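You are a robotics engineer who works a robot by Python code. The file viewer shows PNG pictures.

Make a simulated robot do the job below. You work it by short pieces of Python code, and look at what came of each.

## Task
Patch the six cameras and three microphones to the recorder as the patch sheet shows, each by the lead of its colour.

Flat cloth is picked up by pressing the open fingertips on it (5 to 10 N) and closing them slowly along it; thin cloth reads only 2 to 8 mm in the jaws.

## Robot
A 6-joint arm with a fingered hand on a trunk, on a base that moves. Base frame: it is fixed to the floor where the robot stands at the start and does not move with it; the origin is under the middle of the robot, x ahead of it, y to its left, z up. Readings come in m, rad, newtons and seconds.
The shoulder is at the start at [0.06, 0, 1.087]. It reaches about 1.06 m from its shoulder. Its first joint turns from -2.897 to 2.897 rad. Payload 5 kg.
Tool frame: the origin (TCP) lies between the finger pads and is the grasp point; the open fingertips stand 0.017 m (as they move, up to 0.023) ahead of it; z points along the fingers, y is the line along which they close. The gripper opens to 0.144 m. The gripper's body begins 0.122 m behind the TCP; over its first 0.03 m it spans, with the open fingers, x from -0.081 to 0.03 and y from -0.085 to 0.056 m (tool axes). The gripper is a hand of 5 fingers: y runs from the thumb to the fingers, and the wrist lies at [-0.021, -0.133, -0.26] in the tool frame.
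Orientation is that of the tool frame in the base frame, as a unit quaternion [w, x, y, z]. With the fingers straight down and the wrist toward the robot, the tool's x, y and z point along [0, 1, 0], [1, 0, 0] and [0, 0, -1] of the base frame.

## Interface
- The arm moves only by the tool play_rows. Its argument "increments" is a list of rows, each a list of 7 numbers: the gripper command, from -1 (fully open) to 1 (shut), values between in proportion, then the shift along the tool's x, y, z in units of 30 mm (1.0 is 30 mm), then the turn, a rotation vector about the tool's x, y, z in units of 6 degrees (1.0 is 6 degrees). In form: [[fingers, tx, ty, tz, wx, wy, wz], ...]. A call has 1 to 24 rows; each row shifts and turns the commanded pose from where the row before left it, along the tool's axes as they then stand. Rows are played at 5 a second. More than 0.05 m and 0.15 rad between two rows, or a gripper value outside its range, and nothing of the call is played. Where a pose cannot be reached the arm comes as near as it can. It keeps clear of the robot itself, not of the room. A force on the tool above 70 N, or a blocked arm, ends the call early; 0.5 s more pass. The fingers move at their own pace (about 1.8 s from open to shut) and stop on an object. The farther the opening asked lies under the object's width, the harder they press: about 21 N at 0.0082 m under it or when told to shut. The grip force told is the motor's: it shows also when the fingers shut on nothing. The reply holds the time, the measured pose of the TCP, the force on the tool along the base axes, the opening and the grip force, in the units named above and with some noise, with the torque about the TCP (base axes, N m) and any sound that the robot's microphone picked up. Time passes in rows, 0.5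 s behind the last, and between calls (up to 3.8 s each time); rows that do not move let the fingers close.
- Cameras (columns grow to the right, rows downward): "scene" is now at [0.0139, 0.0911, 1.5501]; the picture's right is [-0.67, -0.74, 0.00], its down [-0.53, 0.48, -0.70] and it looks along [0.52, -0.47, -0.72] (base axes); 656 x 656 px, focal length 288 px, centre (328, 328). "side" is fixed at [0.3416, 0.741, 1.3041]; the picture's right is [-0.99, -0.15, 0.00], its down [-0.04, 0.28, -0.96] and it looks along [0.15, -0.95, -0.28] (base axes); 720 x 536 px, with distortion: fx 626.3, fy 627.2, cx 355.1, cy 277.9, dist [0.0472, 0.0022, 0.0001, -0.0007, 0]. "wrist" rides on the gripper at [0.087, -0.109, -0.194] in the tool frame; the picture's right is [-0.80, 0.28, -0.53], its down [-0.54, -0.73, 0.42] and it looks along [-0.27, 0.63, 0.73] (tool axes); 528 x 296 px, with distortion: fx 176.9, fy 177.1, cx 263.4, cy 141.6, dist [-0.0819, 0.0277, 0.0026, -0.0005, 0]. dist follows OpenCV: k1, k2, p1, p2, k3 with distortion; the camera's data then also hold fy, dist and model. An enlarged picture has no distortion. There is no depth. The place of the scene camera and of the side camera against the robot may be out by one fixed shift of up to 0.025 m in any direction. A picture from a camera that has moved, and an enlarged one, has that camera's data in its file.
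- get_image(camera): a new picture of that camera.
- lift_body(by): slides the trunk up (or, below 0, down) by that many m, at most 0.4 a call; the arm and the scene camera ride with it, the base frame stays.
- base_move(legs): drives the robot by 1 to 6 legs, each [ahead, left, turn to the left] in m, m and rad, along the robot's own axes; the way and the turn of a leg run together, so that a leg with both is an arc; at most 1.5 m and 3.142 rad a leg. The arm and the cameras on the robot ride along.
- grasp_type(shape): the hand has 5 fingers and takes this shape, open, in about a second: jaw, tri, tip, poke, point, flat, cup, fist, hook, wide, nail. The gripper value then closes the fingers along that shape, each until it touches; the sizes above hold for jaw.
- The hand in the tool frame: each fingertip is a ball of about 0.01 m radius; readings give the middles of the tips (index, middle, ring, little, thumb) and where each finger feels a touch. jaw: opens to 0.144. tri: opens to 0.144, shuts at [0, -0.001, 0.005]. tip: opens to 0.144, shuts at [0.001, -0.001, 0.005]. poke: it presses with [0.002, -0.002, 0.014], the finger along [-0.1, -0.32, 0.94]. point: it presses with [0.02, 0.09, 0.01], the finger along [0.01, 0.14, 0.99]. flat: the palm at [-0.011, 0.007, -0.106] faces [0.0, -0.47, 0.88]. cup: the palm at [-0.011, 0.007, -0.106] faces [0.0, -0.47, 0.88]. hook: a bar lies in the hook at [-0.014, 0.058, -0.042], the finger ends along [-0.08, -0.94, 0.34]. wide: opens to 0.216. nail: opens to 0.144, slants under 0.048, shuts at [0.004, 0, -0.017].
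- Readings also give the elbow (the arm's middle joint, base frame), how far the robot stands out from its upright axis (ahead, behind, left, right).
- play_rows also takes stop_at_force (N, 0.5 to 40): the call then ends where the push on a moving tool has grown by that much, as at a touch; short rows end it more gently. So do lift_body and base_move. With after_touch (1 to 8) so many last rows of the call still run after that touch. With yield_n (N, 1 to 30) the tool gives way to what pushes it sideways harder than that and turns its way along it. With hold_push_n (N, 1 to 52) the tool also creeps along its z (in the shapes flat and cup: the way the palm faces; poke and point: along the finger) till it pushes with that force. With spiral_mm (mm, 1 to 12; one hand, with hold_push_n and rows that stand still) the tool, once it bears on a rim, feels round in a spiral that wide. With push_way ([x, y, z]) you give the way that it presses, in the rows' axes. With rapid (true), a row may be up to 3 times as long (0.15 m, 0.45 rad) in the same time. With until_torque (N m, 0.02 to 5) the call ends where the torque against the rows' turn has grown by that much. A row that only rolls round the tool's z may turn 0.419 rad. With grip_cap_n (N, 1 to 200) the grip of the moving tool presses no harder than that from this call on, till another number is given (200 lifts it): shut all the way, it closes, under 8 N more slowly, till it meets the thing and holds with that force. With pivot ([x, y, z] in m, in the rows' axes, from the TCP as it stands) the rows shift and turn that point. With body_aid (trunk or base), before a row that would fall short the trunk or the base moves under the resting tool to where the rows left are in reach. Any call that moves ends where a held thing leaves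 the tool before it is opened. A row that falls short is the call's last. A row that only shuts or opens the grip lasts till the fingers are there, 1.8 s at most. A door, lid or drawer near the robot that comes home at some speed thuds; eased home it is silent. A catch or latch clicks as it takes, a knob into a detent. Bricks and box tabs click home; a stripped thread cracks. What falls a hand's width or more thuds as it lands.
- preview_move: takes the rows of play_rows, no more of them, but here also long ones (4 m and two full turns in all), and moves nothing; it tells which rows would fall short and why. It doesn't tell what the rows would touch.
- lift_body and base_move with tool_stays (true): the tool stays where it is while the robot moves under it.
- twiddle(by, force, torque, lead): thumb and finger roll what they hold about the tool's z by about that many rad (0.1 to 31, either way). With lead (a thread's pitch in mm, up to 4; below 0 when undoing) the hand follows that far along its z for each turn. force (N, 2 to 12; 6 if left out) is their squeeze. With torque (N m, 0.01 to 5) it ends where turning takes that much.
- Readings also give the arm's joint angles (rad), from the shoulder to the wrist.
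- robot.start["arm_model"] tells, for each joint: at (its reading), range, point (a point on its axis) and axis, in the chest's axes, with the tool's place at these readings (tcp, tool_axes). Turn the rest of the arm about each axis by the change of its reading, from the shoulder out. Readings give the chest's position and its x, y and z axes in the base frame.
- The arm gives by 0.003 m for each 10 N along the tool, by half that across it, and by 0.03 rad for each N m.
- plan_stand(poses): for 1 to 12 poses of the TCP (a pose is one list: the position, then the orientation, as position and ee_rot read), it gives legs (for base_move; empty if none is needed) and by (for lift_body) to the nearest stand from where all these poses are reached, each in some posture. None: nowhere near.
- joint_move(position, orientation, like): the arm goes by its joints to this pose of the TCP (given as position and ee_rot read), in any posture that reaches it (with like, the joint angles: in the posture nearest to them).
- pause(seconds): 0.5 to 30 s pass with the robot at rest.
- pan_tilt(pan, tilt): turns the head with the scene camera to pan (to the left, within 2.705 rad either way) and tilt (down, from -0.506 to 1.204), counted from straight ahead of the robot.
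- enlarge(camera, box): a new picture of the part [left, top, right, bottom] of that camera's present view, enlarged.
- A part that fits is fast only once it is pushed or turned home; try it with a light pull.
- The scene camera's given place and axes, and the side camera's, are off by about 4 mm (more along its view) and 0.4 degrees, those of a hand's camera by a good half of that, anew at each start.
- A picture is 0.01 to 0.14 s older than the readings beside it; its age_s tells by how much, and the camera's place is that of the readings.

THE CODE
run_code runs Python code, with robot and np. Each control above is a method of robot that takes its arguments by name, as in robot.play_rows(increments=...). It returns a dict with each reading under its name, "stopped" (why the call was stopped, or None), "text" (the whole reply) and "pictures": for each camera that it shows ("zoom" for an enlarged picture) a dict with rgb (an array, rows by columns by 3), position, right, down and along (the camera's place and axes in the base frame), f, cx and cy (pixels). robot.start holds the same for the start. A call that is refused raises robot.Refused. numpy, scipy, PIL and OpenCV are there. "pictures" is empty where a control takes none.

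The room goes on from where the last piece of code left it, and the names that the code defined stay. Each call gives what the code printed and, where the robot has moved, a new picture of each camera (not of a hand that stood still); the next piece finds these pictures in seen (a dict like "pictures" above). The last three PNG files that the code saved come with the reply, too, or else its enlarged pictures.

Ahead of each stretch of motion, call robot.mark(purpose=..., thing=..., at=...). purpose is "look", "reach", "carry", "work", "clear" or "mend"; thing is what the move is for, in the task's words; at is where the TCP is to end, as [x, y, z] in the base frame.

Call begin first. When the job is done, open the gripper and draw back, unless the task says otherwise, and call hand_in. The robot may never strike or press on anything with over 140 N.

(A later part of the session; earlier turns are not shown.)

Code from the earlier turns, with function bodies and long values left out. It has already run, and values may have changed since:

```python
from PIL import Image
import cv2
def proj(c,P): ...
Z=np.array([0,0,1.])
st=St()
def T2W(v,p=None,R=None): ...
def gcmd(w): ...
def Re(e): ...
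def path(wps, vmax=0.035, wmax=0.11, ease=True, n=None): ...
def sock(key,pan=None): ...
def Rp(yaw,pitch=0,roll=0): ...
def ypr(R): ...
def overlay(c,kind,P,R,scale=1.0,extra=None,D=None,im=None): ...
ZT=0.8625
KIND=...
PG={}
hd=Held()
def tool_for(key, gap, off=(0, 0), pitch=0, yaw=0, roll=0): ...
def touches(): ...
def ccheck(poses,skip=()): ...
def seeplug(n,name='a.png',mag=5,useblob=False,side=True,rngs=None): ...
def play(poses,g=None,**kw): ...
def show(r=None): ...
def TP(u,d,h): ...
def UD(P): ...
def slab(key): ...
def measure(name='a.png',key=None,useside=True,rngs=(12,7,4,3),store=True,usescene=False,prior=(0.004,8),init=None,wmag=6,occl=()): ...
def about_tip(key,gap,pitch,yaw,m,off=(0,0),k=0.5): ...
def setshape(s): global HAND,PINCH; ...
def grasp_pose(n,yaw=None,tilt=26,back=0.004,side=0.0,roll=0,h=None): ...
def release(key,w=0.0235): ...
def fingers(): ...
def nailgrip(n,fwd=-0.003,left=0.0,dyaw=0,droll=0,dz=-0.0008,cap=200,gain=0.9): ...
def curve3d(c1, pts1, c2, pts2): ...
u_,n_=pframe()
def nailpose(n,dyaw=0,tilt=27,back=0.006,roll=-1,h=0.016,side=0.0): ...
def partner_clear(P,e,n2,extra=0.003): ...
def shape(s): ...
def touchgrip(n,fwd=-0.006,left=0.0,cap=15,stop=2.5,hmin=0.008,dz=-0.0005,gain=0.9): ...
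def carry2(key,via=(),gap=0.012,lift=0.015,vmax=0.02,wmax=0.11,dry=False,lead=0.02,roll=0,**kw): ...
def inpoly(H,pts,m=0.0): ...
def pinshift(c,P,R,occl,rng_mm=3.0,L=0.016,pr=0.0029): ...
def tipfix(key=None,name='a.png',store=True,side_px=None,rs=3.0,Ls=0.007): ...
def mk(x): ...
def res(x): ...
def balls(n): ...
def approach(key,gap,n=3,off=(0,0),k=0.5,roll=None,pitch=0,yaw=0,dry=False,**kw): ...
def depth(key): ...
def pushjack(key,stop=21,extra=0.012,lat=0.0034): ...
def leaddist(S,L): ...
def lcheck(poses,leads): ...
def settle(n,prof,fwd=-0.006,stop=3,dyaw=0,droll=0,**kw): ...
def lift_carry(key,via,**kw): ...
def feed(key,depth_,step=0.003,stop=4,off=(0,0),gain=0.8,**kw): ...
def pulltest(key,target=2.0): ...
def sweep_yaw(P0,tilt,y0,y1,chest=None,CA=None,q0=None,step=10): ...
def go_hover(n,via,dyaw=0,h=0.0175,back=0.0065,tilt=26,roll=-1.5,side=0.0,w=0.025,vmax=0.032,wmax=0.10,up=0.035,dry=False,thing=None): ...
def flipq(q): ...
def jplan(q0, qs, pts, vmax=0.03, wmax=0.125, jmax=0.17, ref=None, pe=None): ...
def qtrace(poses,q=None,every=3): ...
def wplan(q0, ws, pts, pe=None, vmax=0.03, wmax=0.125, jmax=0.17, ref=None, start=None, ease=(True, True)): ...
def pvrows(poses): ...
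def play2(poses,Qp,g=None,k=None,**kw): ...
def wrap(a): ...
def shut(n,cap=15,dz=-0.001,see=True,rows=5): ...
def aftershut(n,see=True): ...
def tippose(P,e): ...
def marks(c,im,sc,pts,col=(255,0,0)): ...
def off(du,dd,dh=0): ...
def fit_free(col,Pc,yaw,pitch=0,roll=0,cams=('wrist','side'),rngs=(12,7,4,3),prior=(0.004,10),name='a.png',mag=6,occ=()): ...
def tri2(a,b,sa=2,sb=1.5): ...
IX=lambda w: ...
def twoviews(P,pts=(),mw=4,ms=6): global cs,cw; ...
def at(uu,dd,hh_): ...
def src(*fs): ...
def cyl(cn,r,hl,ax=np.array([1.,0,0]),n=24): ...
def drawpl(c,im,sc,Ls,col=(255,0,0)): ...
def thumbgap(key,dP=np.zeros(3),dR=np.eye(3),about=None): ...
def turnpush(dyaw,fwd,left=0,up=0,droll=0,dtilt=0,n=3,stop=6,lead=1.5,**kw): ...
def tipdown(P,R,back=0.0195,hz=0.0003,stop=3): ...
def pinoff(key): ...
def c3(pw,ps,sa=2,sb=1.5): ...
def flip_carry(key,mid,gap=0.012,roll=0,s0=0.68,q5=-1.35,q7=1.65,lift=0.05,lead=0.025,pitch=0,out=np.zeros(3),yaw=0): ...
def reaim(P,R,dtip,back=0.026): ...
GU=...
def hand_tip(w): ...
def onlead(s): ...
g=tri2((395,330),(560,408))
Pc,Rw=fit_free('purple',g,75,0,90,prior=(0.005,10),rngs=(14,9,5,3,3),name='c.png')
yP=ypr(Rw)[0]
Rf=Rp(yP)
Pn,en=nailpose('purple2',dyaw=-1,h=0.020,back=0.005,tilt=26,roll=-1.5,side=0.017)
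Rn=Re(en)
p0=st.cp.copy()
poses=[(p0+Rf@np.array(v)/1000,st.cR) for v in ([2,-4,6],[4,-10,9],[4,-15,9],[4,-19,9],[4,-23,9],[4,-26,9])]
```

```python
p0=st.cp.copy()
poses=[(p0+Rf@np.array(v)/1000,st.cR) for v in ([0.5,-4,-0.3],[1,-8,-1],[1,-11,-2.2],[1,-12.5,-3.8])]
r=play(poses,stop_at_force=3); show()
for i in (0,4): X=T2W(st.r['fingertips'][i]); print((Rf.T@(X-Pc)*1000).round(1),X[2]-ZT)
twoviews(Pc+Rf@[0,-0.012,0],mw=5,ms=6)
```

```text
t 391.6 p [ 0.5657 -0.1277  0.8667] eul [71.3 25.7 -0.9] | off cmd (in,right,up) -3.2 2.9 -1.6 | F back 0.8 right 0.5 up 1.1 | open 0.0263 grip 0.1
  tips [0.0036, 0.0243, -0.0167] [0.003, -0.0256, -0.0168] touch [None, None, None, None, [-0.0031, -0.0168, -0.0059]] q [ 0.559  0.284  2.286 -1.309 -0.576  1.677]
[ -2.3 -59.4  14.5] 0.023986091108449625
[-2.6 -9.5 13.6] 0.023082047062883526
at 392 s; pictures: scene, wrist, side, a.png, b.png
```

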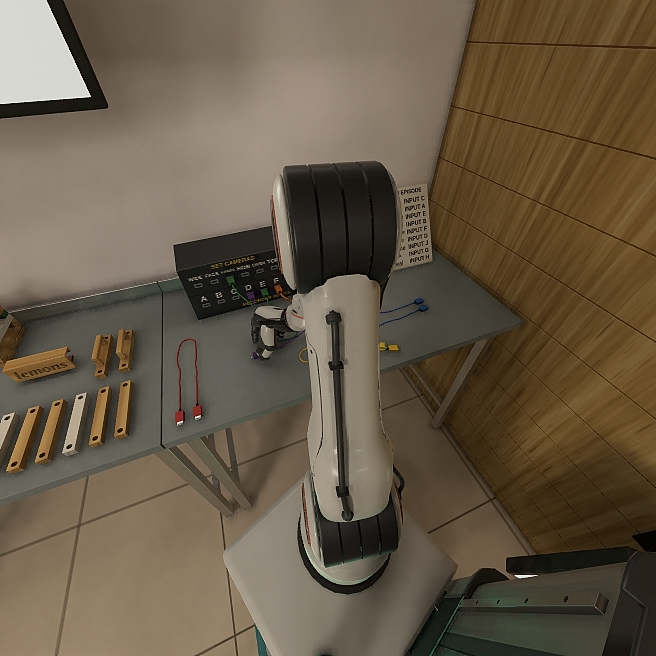

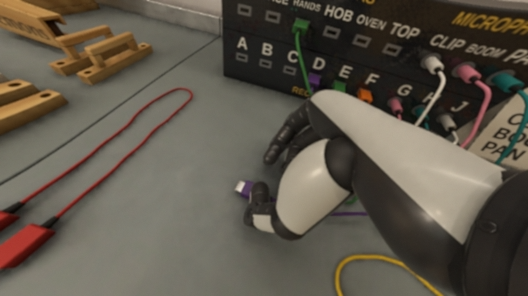

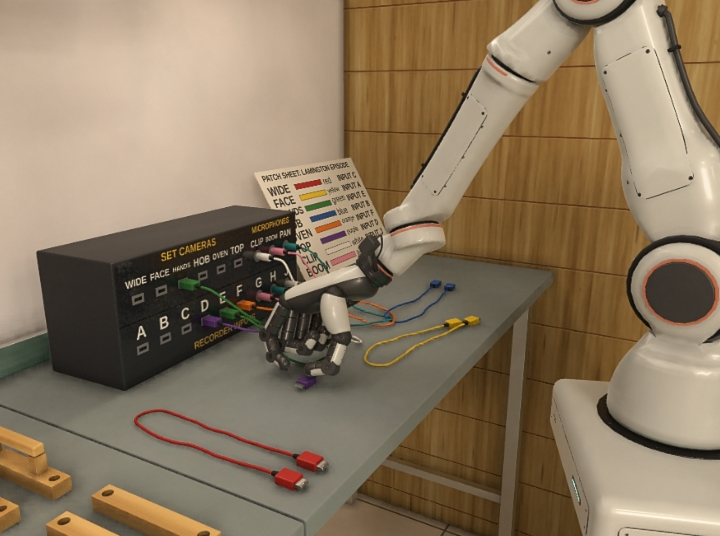

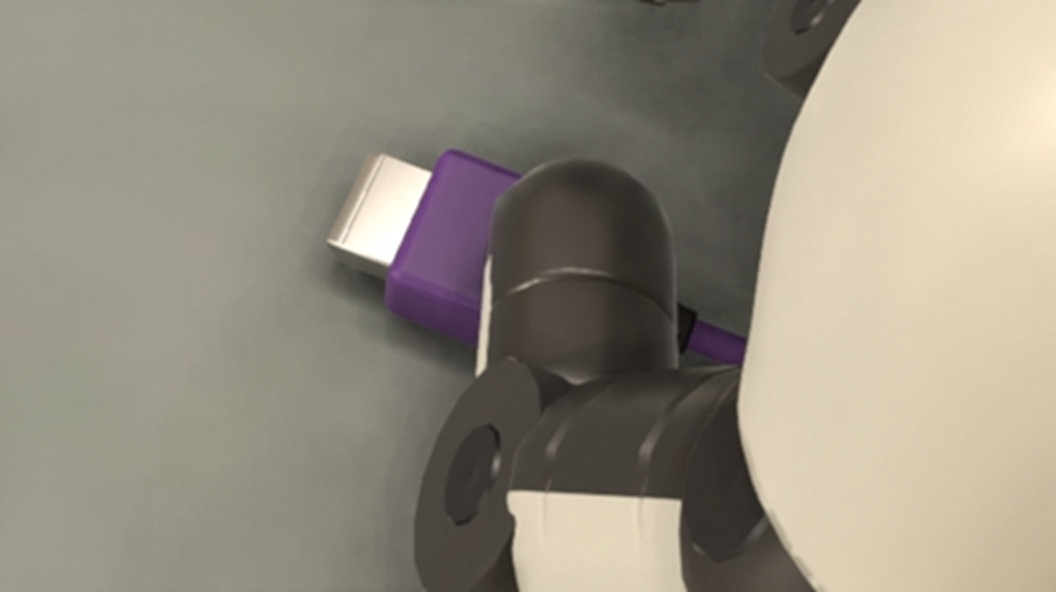

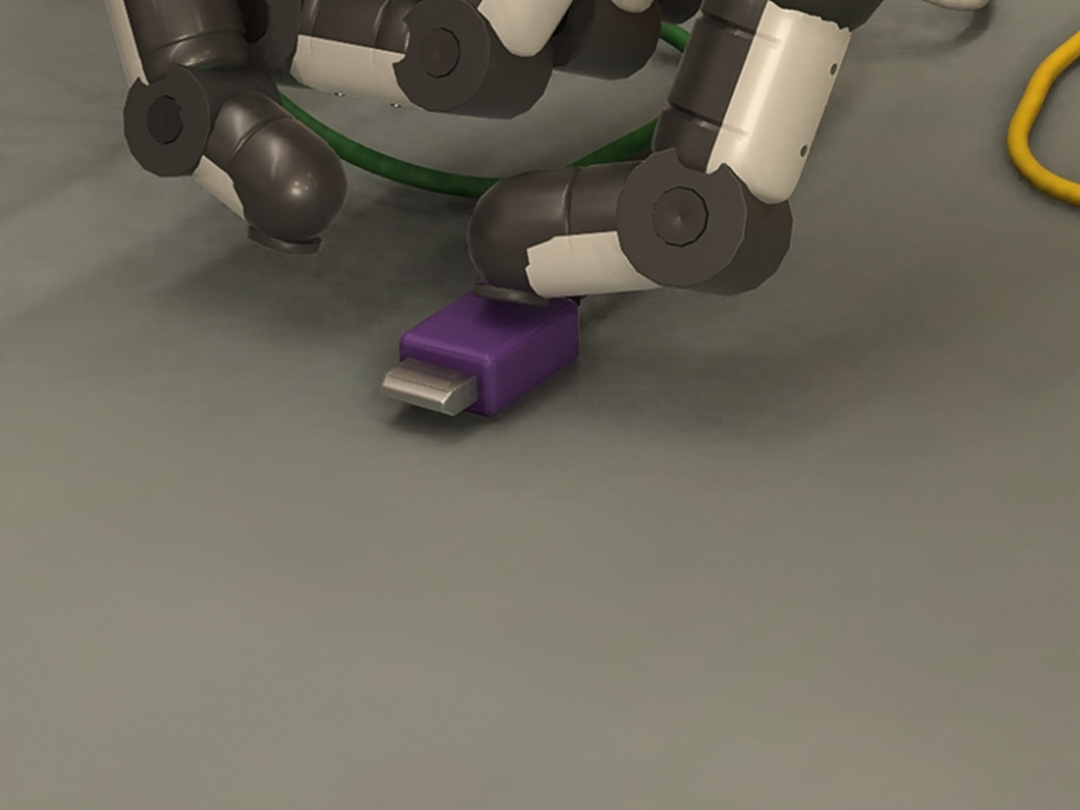

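```python
robot.mark(purpose='reach',thing='purple lead, loose plug',at=list(st.p+Rf@[-0.003,0.018,-0.01]))
p0=st.cp.copy()
poses=[(p0+Rf@np.array(v)/1000,st.cR) for v in ([0,1,2.5],[-1,5,3.5],[-2,9,3.5])]
r=play(poses); show()
for i in (0,4): X=T2W(st.r['fingertips'][i]); print((Rf.T@(X-Pc)*1000).round(1),X[2]-ZT)
twoviews(Pc+Rf@[0,-0.012,0],mw=5,ms=6)
```

```text
t 392.7 p [ 0.5584 -0.1269  0.8704] eul [71.2 25.7 -1.1] | off cmd (in,right,up) -1.4 2.5 -1.4 | F back -0.3 right 0.8 up 0.9 | open 0.0263 grip 0.0
  tips [0.0036, 0.0243, -0.0167] [0.003, -0.0256, -0.0168] touch None q [ 0.569  0.26   2.311 -1.309 -0.581  1.674]
[ -4.  -52.1  18.2] 0.027734929432890243
[-4.1 -2.2 17.2] 0.026726133425404308
at 393 s; pictures: scene, wrist, side, a.png, b.png
```

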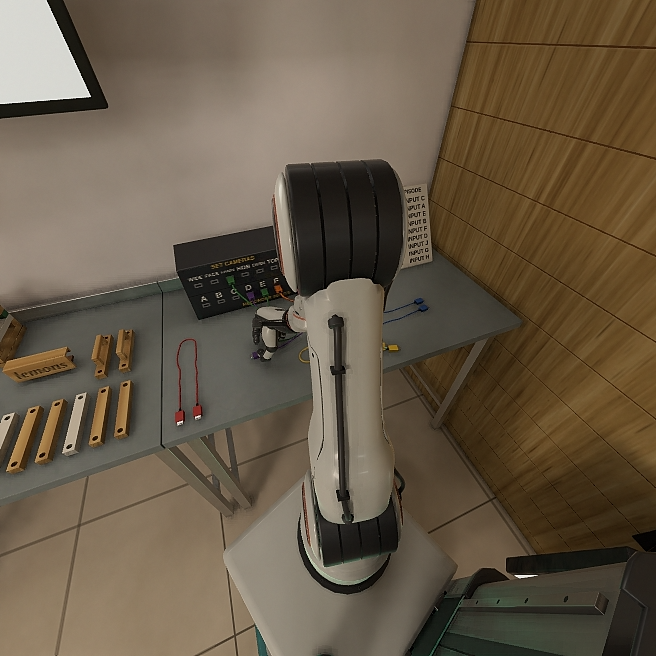

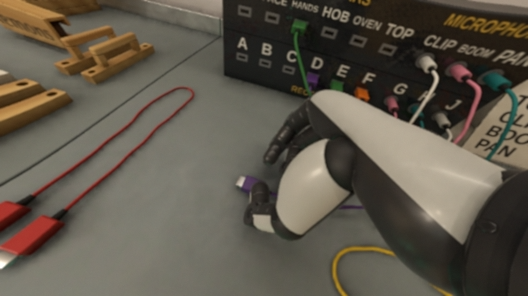

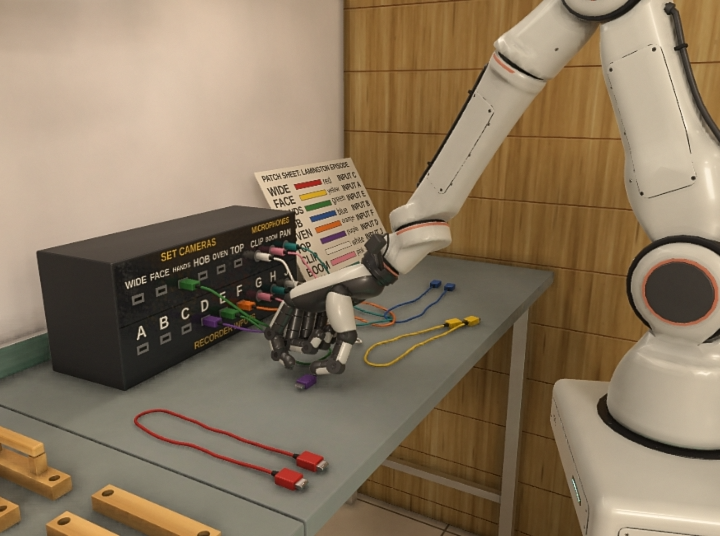

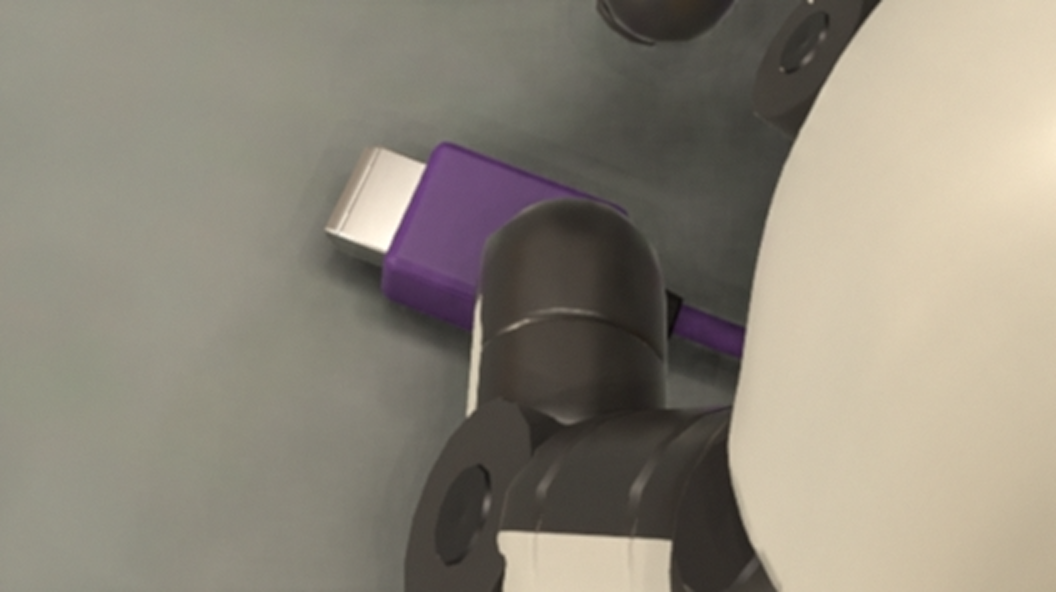

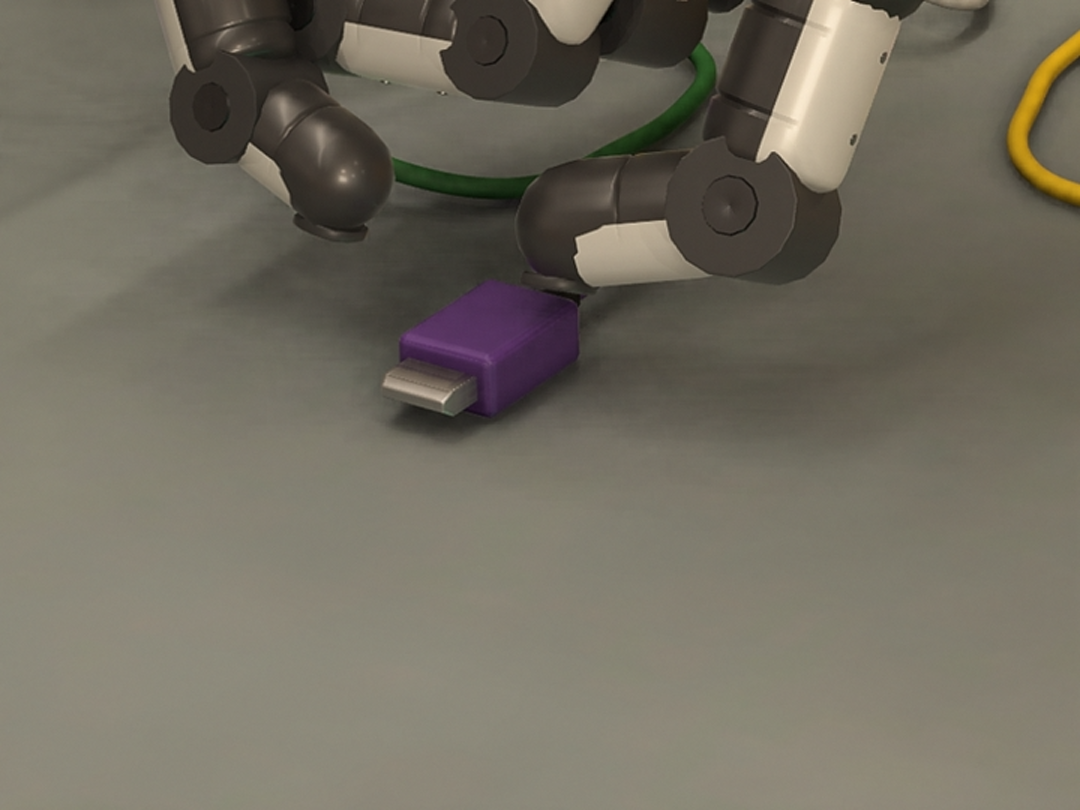

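```python
Pc,Rw=fit_free('purple',np.r_[(Pc+Rf@[0,-0.014,0])[:2],ZT+0.0057],70,0,0,prior=(0.003,5),name='c.png'); PG['purple2']=[np.r_[Pc[:2],ZT+0.0057],ypr(Rw)[0]]
print(np.round(np.array(balls('purple2'))*1000,1))
r=settle('purple2',[(-0.0295,0.0255),(None,0.0225),(None,0.0175),(None,0.014),(None,0.012),(None,0.0105),(None,0.009)],fwd=-0.0065)
seeplug('purple2')
```

```text
purple centre [0.1464 0.2284 0.0058] ypr [69.   0.1  1.6] [84, 78] 0.04
[[ -5.6 -37.8  27.7]
 [ -7.7  12.1  26.7]]
STOPPED: stopped in row 7: the force on the tool changed by as much as was asked; the commanded pose now lies on the ro
t 395.0 p [ 0.5439 -0.1224  0.8547] eul [71.2 25.7 -1.1] | off cmd (in,right,up) -1.1 1.3 -0.2 | F back 0.0 right -0.7 up 0.7 | open 0.0271 grip 0.0
  tips [0.0036, 0.0243, -0.0167] [0.0026, -0.0249, -0.0185] touch None q [ 0.572  0.276  2.349 -1.216 -0.593  1.569]
balls [[-6.6, -22.6, 12.0], [-9.8, 26.5, 12.4]]
purple2 moved [0.7 0.2 0.3] yaw 68.9 pts 91 err 0.19
   index ball from plug middle (fwd,left,over table) [ -7. -22.  12.]
   thumb ball from plug middle (fwd,left,over table) [-10.3  27.1  12.4]
at 395 s; pictures: scene, wrist, side, c.png, a.png
```

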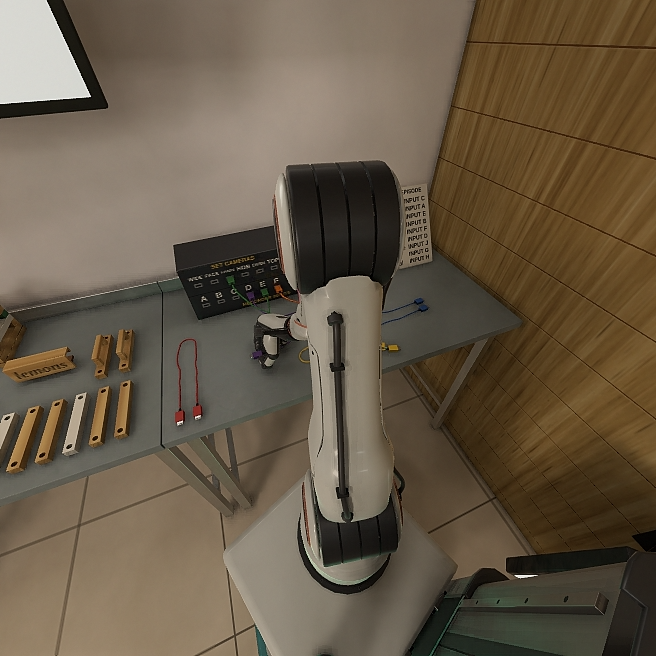

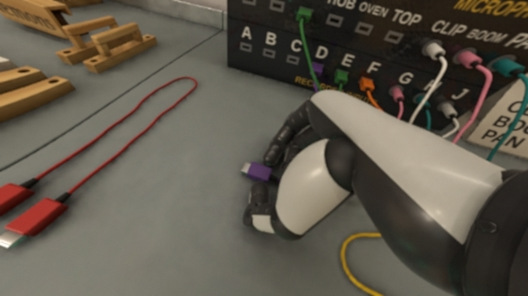

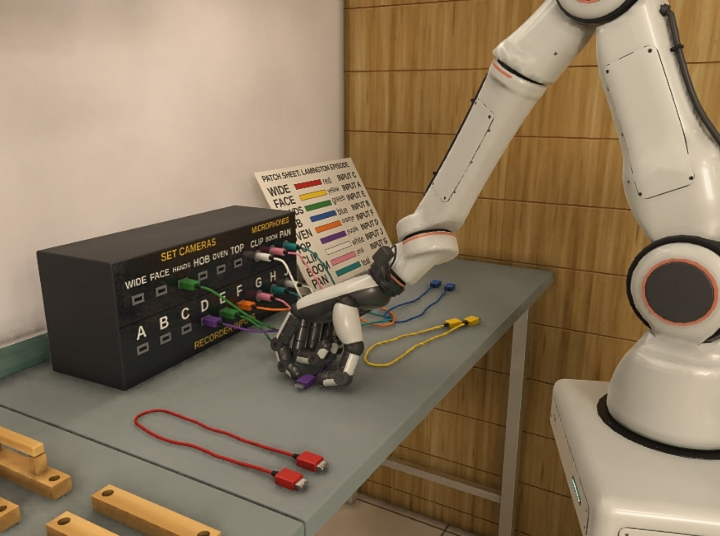

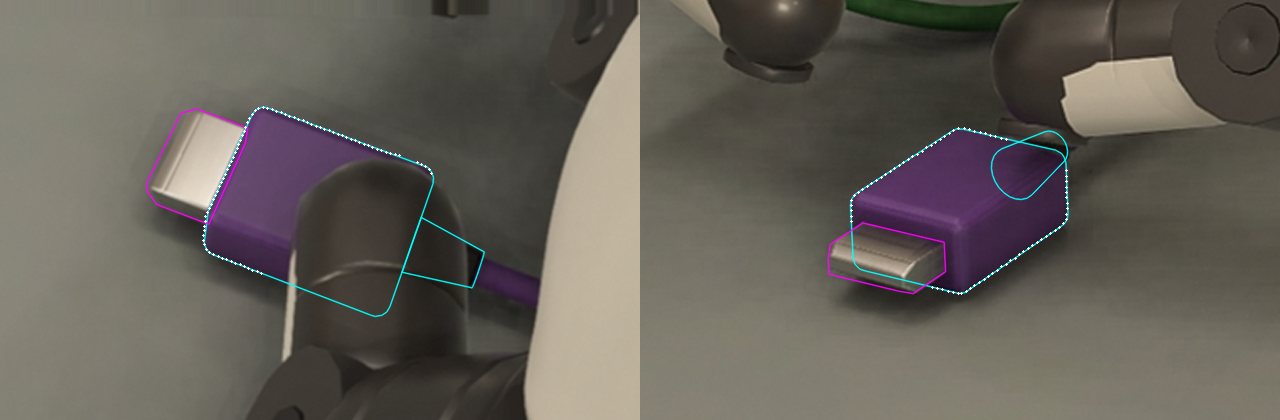

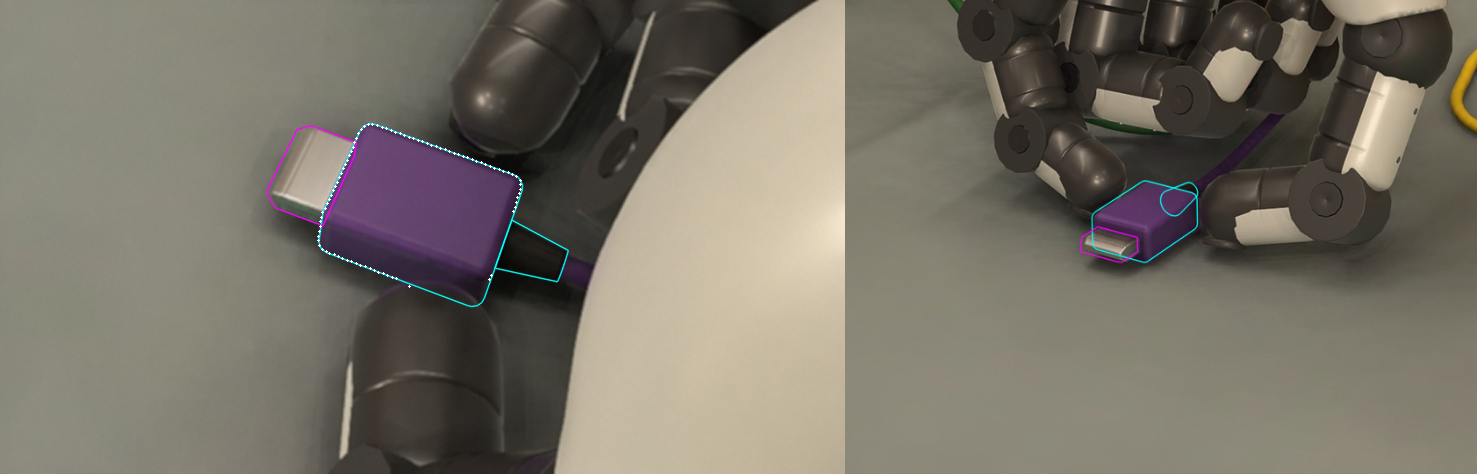

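```python
Rf=Rp(PG['purple2'][1]); pose=(st.cp+Rf@[0.002,-0.0005,-0.0008],st.cR)
r=play([pose]*6,1,grip_cap_n=15); show(); aftershut('purple2',see=False); measure(); touches()
poses,Qp=flip_carry('U6',[(0.4,TP(0.19,0.205,0.12)),(0.78,TP(0.268,0.125,0.148))],gap=0.011,s0=0.4,q5=-1.15,q7=1.6,lift=0.04,pitch=0)
ccheck(poses); _=qtrace(poses,every=2); lcheck(poses,[GU]); print(pvrows(poses[:24]))
Pt,Rt=tool_for('U6',-0.010); ccheck([(Pt,Rt)])
```

```text
t 396.6 p [ 0.547  -0.1192  0.854 ] eul [71.2 25.7 -1.1] | off cmd (in,right,up) 0.2 -0.8 -0.1 | F back 0.2 right -0.2 up 1.6 | open 0.015 grip 7.3
  tips [0.0041, 0.0157, -0.016] [0.0029, -0.02, -0.0193] touch [[0.0041, 0.0088, -0.0162], None, None, None, [0.0019, -0.013, -0.0169]] q [ 0.567  0.279  2.349 -1.208 -0.592  1.562]
 finger 0 in plug frame: touch [-17.1  -8.8   4.8] ball [-17.1 -15.7   4.8]
 finger 4 in plug frame: touch [-19.1  13.    4.2] ball [-19.2  20.1   6.6]
plug in tool [17.4 -0.3 -4.6]
plug in tool [16.7 -1.9 -5. ] ypr in grip [0.7 1.4 1.9] pts [68, 57] err mm 0.04 wrist shift [-1.4 -0.7  0.5]
 finger 0 in plug frame: touch [-16.3 -10.4   5. ] ball [-16.3 -17.3   5.1]
 finger 4 in plug frame: touch [-18.3  11.4   3.9] ball [-18.4  18.5   6.3]
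rows 19, box 28 mm (row 18, ball 0), plugs 10 mm (row 18, ball 12), table 5, joint step 0.15, ik err 0.0001, q [ 0.24  0.47  0.    1.65 -1.26  1.08  2.11]
0 [ 0.146  0.228 -0.002] [71. 26. -1.] [ 0.56  0.27  2.35 -1.22 -0.59  1.58]
2 [0.147 0.228 0.034] [66. 23. -3.] [ 0.51  0.13  2.41 -1.21 -0.44  1.61]
4 [0.167 0.216 0.084] [56. 20. -6.] [ 0.43 -0.04  2.43 -1.16 -0.16  1.6 ]
6 [0.204 0.19  0.111] [43. 17. -6.] [ 0.38 -0.06  2.36 -1.15  0.12  1.61]
8 [0.237 0.162 0.124] [29. 18. -5.] [ 0.36  0.01  2.24 -1.16  0.35  1.69]
10 [0.261 0.133 0.13 ] [15. 19. -4.] [ 0.33  0.1   2.11 -1.18  0.56  1.8 ]
12 [0.274 0.106 0.13 ] [ 1. 21. -3.] [ 0.3   0.2   1.98 -1.21  0.76  1.93]
14 [0.281 0.075 0.127] [-12.  24.  -2.] [ 0.25  0.34  1.83 -1.25  0.97  2.08]
16 [0.282 0.046 0.123] [-19.  26.  -2.] [ 0.24  0.44  1.7  -1.27  1.07  2.13]
18 [0.282 0.034 0.123] [-19.  26.  -2.] [ 0.24  0.47  1.65 -1.26  1.08  2.11]
18 [0.282 0.034 0.123] [-19.  26.  -2.] [ 0.24  0.47  1.65 -1.26  1.08  2.11]
leads [[35], [38], [59], [68], [76], [80], [84], [86], [89], [90], [87], [84], [76], [70], [66], [66], [69], [72], [73]]
every row is in reach
rows 1, box 7 mm (row 0, ball 0), plugs 6 mm (row 0, ball 12), table 130, joint step 1.69, ik err 0.0001, q [ 0.24  0.52  0.    1.57 -1.25  1.1   2.07]
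at 397 s; pictures: scene, wrist, side, a.png
```

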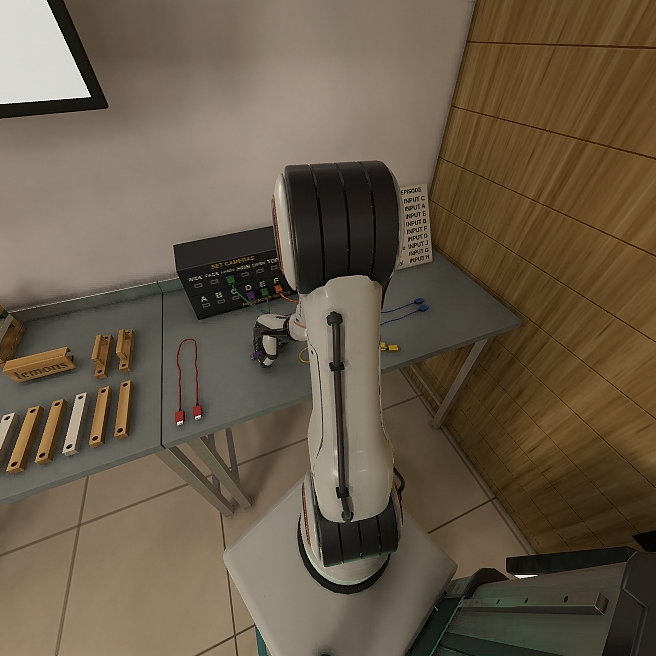

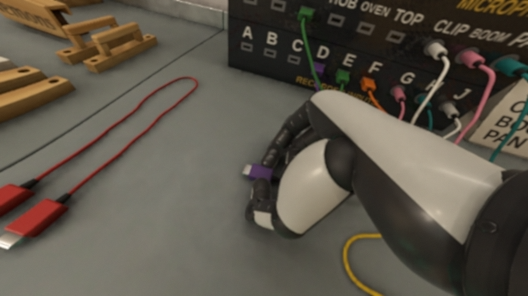

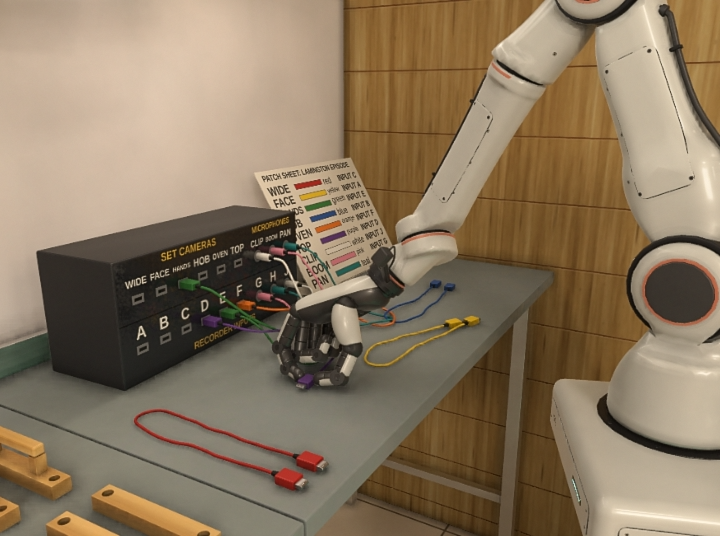

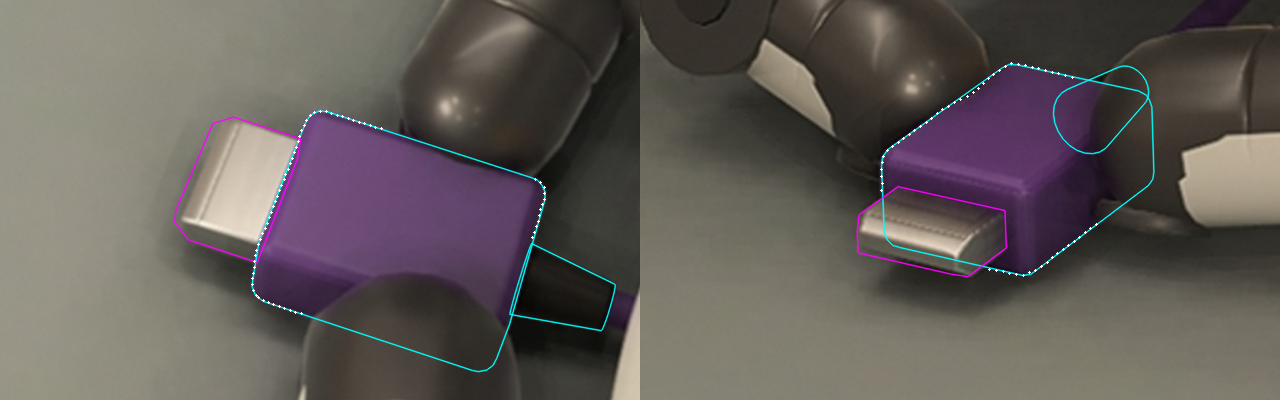

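```python
robot.mark(purpose='carry',thing='purple lead to TOP',at=list(poses[-1][0]))
r=play2(poses,Qp,1)
measure(key='U6'); touches()
```

```text
after row 19 q [ 0.24  0.46  1.66 -1.27  1.08  2.12] off plan 0.08 None
t 400.9 p [ 0.6844 -0.3118  0.9851] eul [-18.9  26.   -2.3] | off cmd (in,right,up) -1.6 0.8 2.0 | F back 0.0 right -0.6 up -0.6 | open 0.0126 grip 7.0
  tips [0.004, 0.0162, -0.0153] [0.0042, -0.02, -0.0181] touch [[0.0046, 0.0089, -0.015], None, None, None, [0.0033, -0.0121, -0.0164]] q [ 0.241  0.457  1.663 -1.267  1.077  2.117]
station fix [ 0.   0.7  0.4  2.8  0.5 -0.2] ['U4'] [('L4', 72), ('L5', 63), ('L6', 30), ('L7', 18), ('L8', 31), ('U7', 33)]
plug in tool [18.4 -1.5 -3.5] ypr in grip [-0.1  3.   0.7] pts [60, 33] err mm 0.06 wrist shift [ 0.4  0.1 -0. ]
tip vs U6: right 1.5 up 1.9 gap 10.4 mm | yaw -0.9 pitch 2.0 roll -1.3
 finger 0 in plug frame: touch [-17.3 -10.3   5. ] ball [-17.9 -17.6   5.1]
 finger 4 in plug frame: touch [-19.1  10.7   5.5] ball [-19.   18.6   7.3]
at 401 s; pictures: scene, wrist, side, a.png
```

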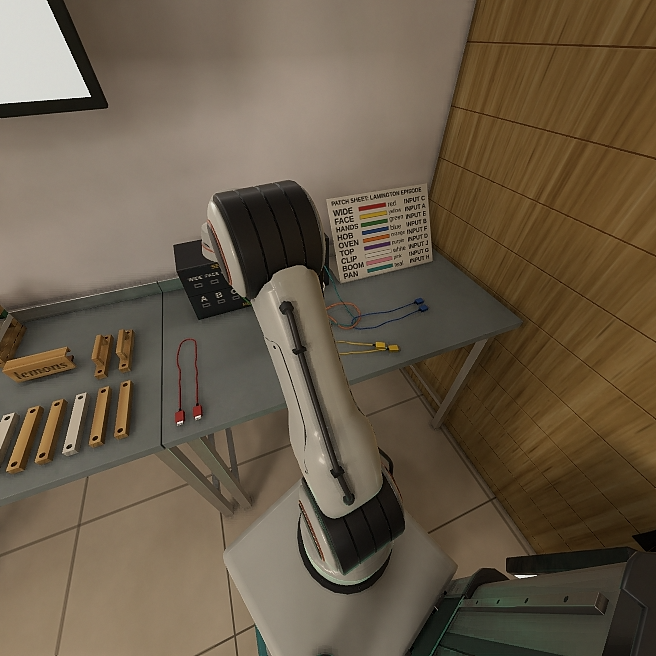

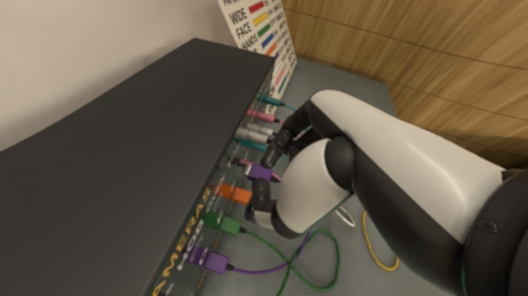

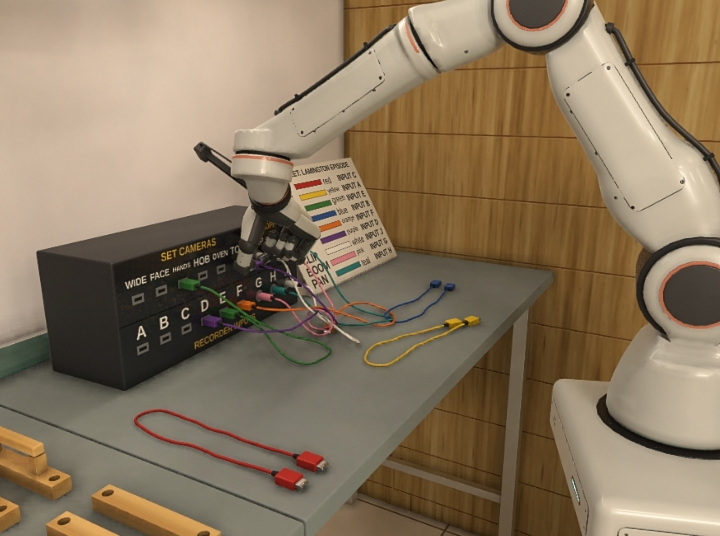

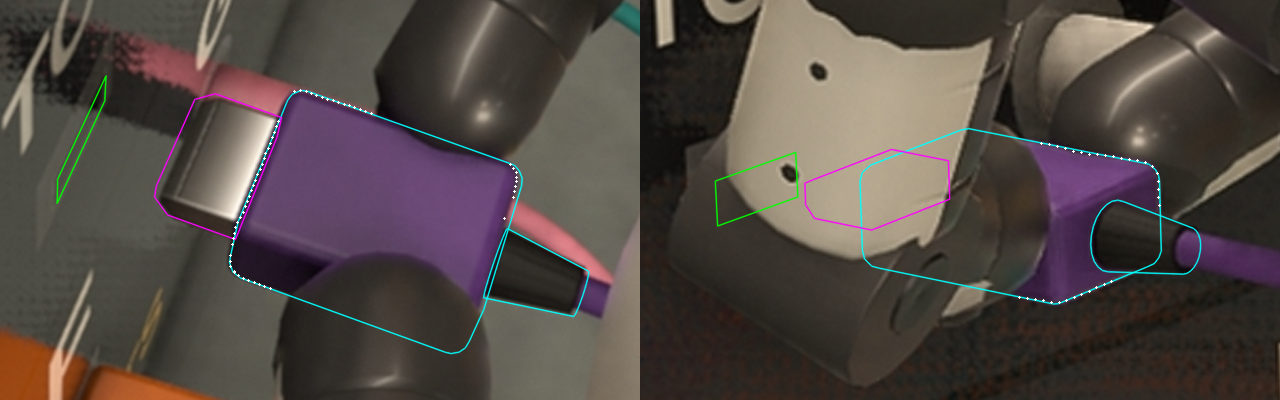

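```python
approach('U6',0.0025,n=3,yaw=-0.5,k=0.7,grip_cap_n=200)
measure(key='U6'); touches()
```

```text
seated: [-19.1  24.   -0.8] rows 1, box 7 mm (row 0, ball 0), plugs 6 mm (row 0, ball 12), table 131, joint step 0.12, ik err 0.0000, q [ 0.25  0.52  0.    1.54 -1.2   1.11  2.  ]
t 401.9 p [ 0.691  -0.3145  0.9849] eul [-19.   23.9  -0.8] | off cmd (in,right,up) -1.6 2.5 2.3 | F back 0.4 right 0.7 up -0.2 | open 0.0134 grip 9.5
  tips [0.004, 0.0162, -0.0153] [0.0042, -0.02, -0.0181] touch [[0.0041, 0.0095, -0.0162], None, None, None, [0.0024, -0.0116, -0.0167]] q [ 0.255  0.483  1.606 -1.206  1.093  2.021]
station fix [-0.4  2.2  1.4  0.6  1.1  0.1] [] [('L4', 74), ('L5', 53), ('L6', 20), ('L7', 13), ('L8', 23), ('U7', 26)]
plug in tool [17.7 -1.5 -3.1] ypr in grip [0.1 3.1 2. ] pts [44, 34] err mm 0.06 wrist shift [0.4 0.1 0. ]
tip vs U6: right 1.9 up 0.2 gap 3.4 mm | yaw -0.3 pitch -0.0 roll 1.2
 finger 0 in plug frame: touch [-17.7 -10.8   6.8] ball [-17.5 -17.5   6.2]
 finger 4 in plug frame: touch [-19.5  10.3   5.9] ball [-18.4  18.8   7.6]
at 402 s; pictures: scene, wrist, side, a.png
```

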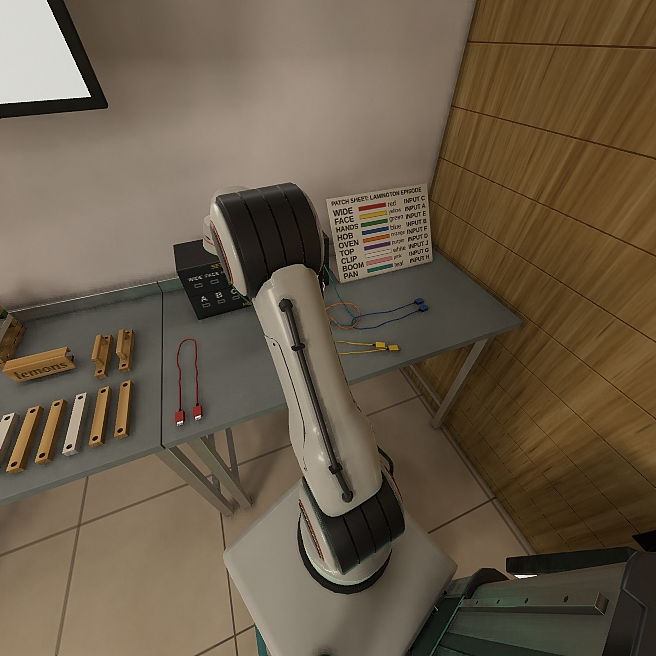

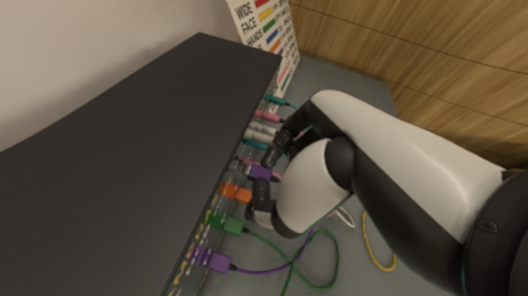

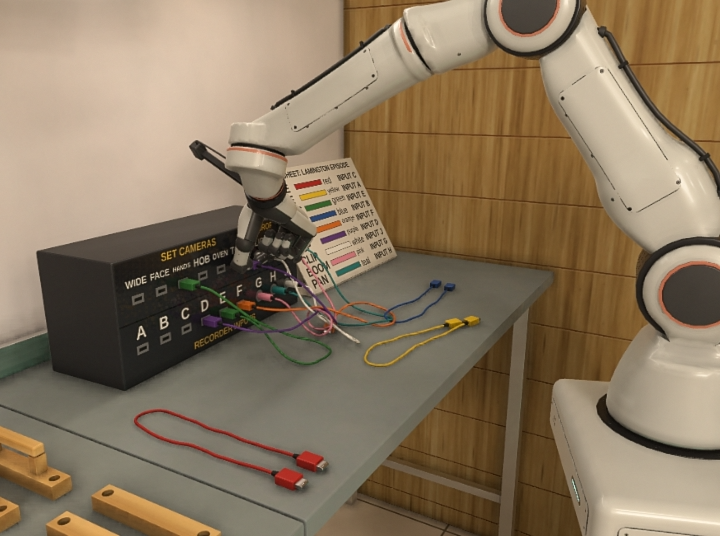

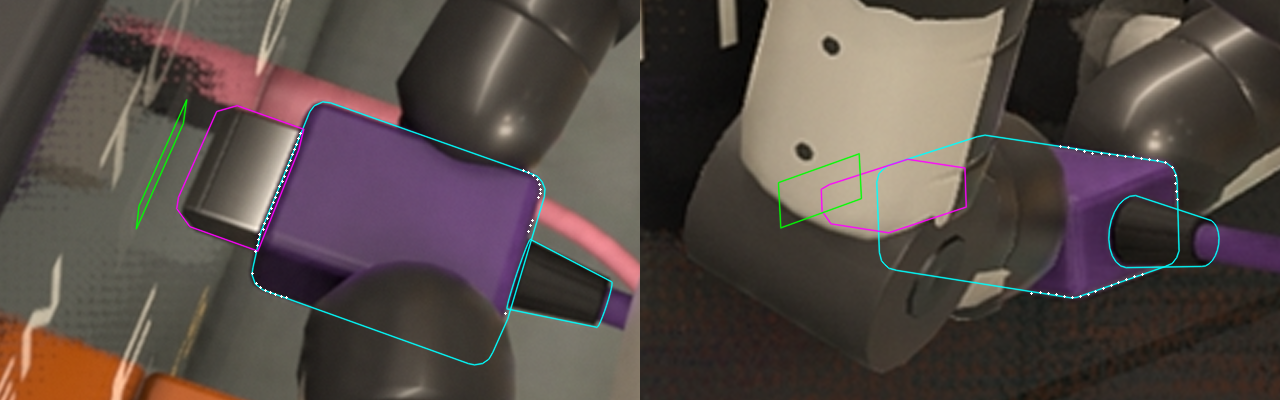

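```python
def sockview(key,name='a.png',sc_mm=20000,lo=30,hi=130):
    P,R,cw_,cs_=hd.last; O=sock(key); ppm=cw_['f']/((O-cw_['position'])@cw_['along']); sc=sc_mm/ppm
    c2=dict(cw_); c2['rgb']=np.clip((cw_['rgb'].astype(float)-lo)*255/(hi-lo),0,255).astype(np.uint8)
    im=overlay(c2,KIND[hd.col],P,R,sc)
    for (a,b,col) in ((0.0072,0.0026,(0,255,0)),(0.012,0.0075,(255,255,0))):
        Q=np.array([O+u_*x*a+Z*y*b for x,y in((-1,-1),(1,-1),(1,1),(-1,1),(-1,-1))]); drawpl(cw_,im,sc,[Q],col)
    uv=(proj(cw_,O-n_*0.003)+.5)*sc-.5
    Image.fromarray(cv2.getRectSubPix(im,(800,700),(float(round(uv[0]))+.5,float(round(uv[1]))+.5))).save(name)
sockview('U6')
```

```text
at 402 s; pictures: a.png
```

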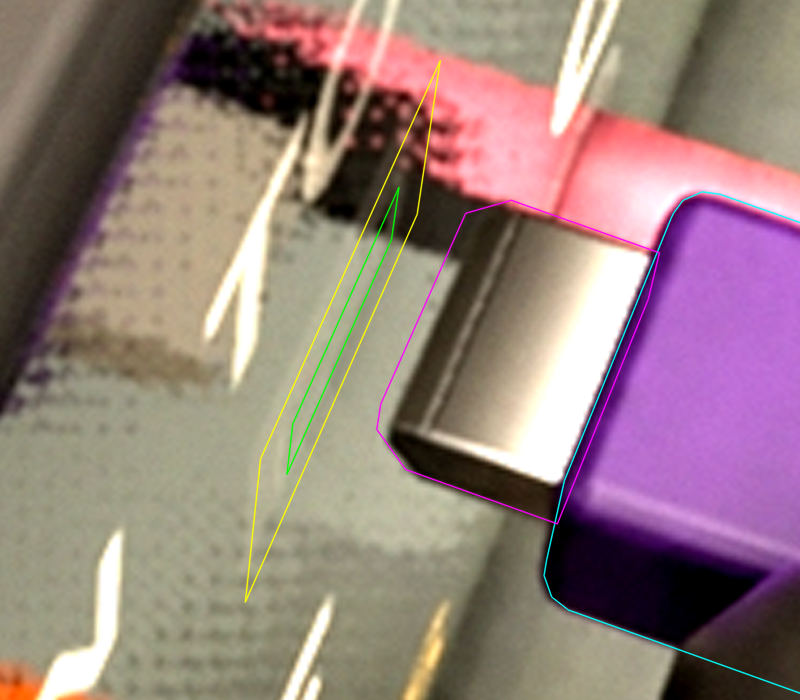

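```python
robot.mark(purpose='work',thing='purple plug into TOP',at=list(tool_for('U6',-0.010)[0]))
r=feed('U6',0.0065,step=0.002,stop=9,gain=0.9); show()
measure(key='U6'); touches(); print(pinoff('U6'))
```

```text
t 403.8 p [ 0.6999 -0.3161  0.9838] eul [-18.9  24.   -0.8] | off cmd (in,right,up) -2.6 2.8 1.3 | F back 6.2 right -0.1 up 0.1 | open 0.0137 grip 21.6
  tips [0.0038, 0.0157, -0.0158] [0.0026, -0.0202, -0.0183] touch [[0.0014, 0.0084, -0.0127], None, None, None, [0.0012, -0.0113, -0.0147]] q [ 0.253  0.51   1.569 -1.203  1.103  2.009]
station fix [-0.2  1.6  0.5  1.1  0.3 -0.2] [] [('L4', 75), ('L5', 42), ('L6', 9), ('L7', 4), ('L8', 9), ('U7', 19)]
plug in tool [17.4 -2.1 -4.9] ypr in grip [2.2 3.6 2.4] pts [53, 33] err mm 0.08 wrist shift [0.5 0.1 0.1]
tip vs U6: right -0.5 up 0.8 gap -4.5 mm | yaw 1.9 pitch 0.6 roll 1.8
 finger 0 in plug frame: touch [-18.2  -9.8   1.2] ball [-17.5 -16.9   5.3]
 finger 4 in plug frame: touch [-18.4  10.    2.1] ball [-18.2  19.1   5.5]
(np.float64(0.00042374233192584034), np.float64(0.00047449568228385974))
at 404 s; pictures: scene, wrist, side, a.png
```

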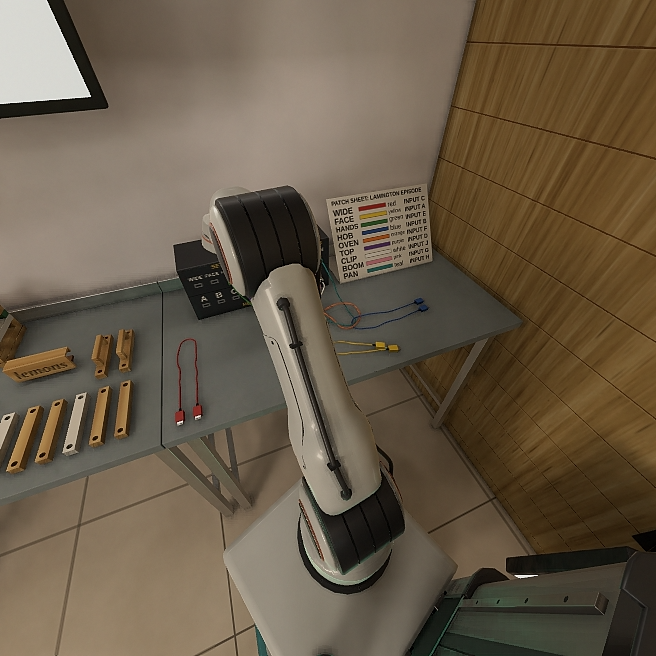

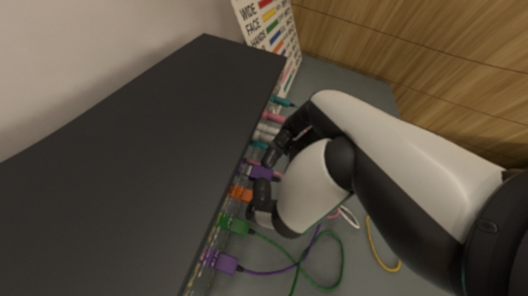

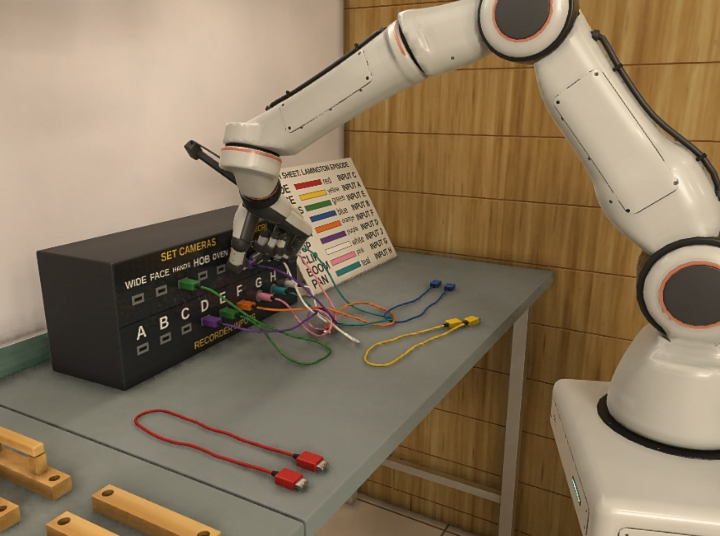

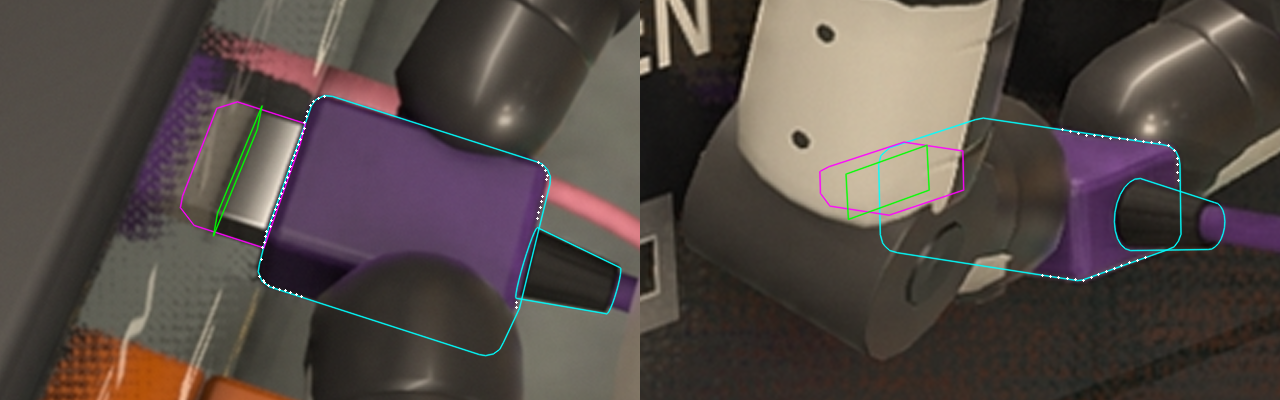

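```python
r=turnpush(0,0.0125,left=0.0032,up=-0.0003,n=4,stop=16,lead=1.3)
measure(key='U6'); touches(); print(pinoff('U6'))
```

```text
HEARD snap
t 405.1 p [ 0.7074 -0.317   0.9829] eul [-19.4  24.   -0.6] | off cmd (in,right,up) -7.7 4.4 0.7 | F back 19.0 right 3.9 up 2.4 | open 0.0137 grip 21.3
  tips [0.0036, 0.0161, -0.0146] [0.0008, -0.0195, -0.0199] touch [[0.001, 0.009, -0.0111], None, None, None, [-0.0018, -0.0112, -0.0134]] q [ 0.25   0.538  1.525 -1.199  1.119  1.995]
station fix [-0.7  0.4  0.7  0.7  1.  -0.2] [] [('L4', 75), ('L5', 40), ('L6', 3), ('L7', 0), ('L8', 1), ('U7', 10)]
plug in tool [16.1 -0.4 -5.4] ypr in grip [0.2 1.4 1.5] pts [20, 33] err mm 0.04 wrist shift [ 0.2  0.1 -0.1]
tip vs U6: right 0.2 up -0.7 gap -10.5 mm | yaw -0.5 pitch -1.6 roll 1.0
 finger 0 in plug frame: touch [-16.1  -9.3  -1.1] ball [-15.3 -16.3   3.4]
 finger 4 in plug frame: touch [-19.5  10.9  -0.8] ball [-20.   19.4   6. ]
(np.float64(-7.122116665774113e-05), np.float64(0.00011440433981901865))
at 405 s; pictures: scene, wrist, side, a.png
```

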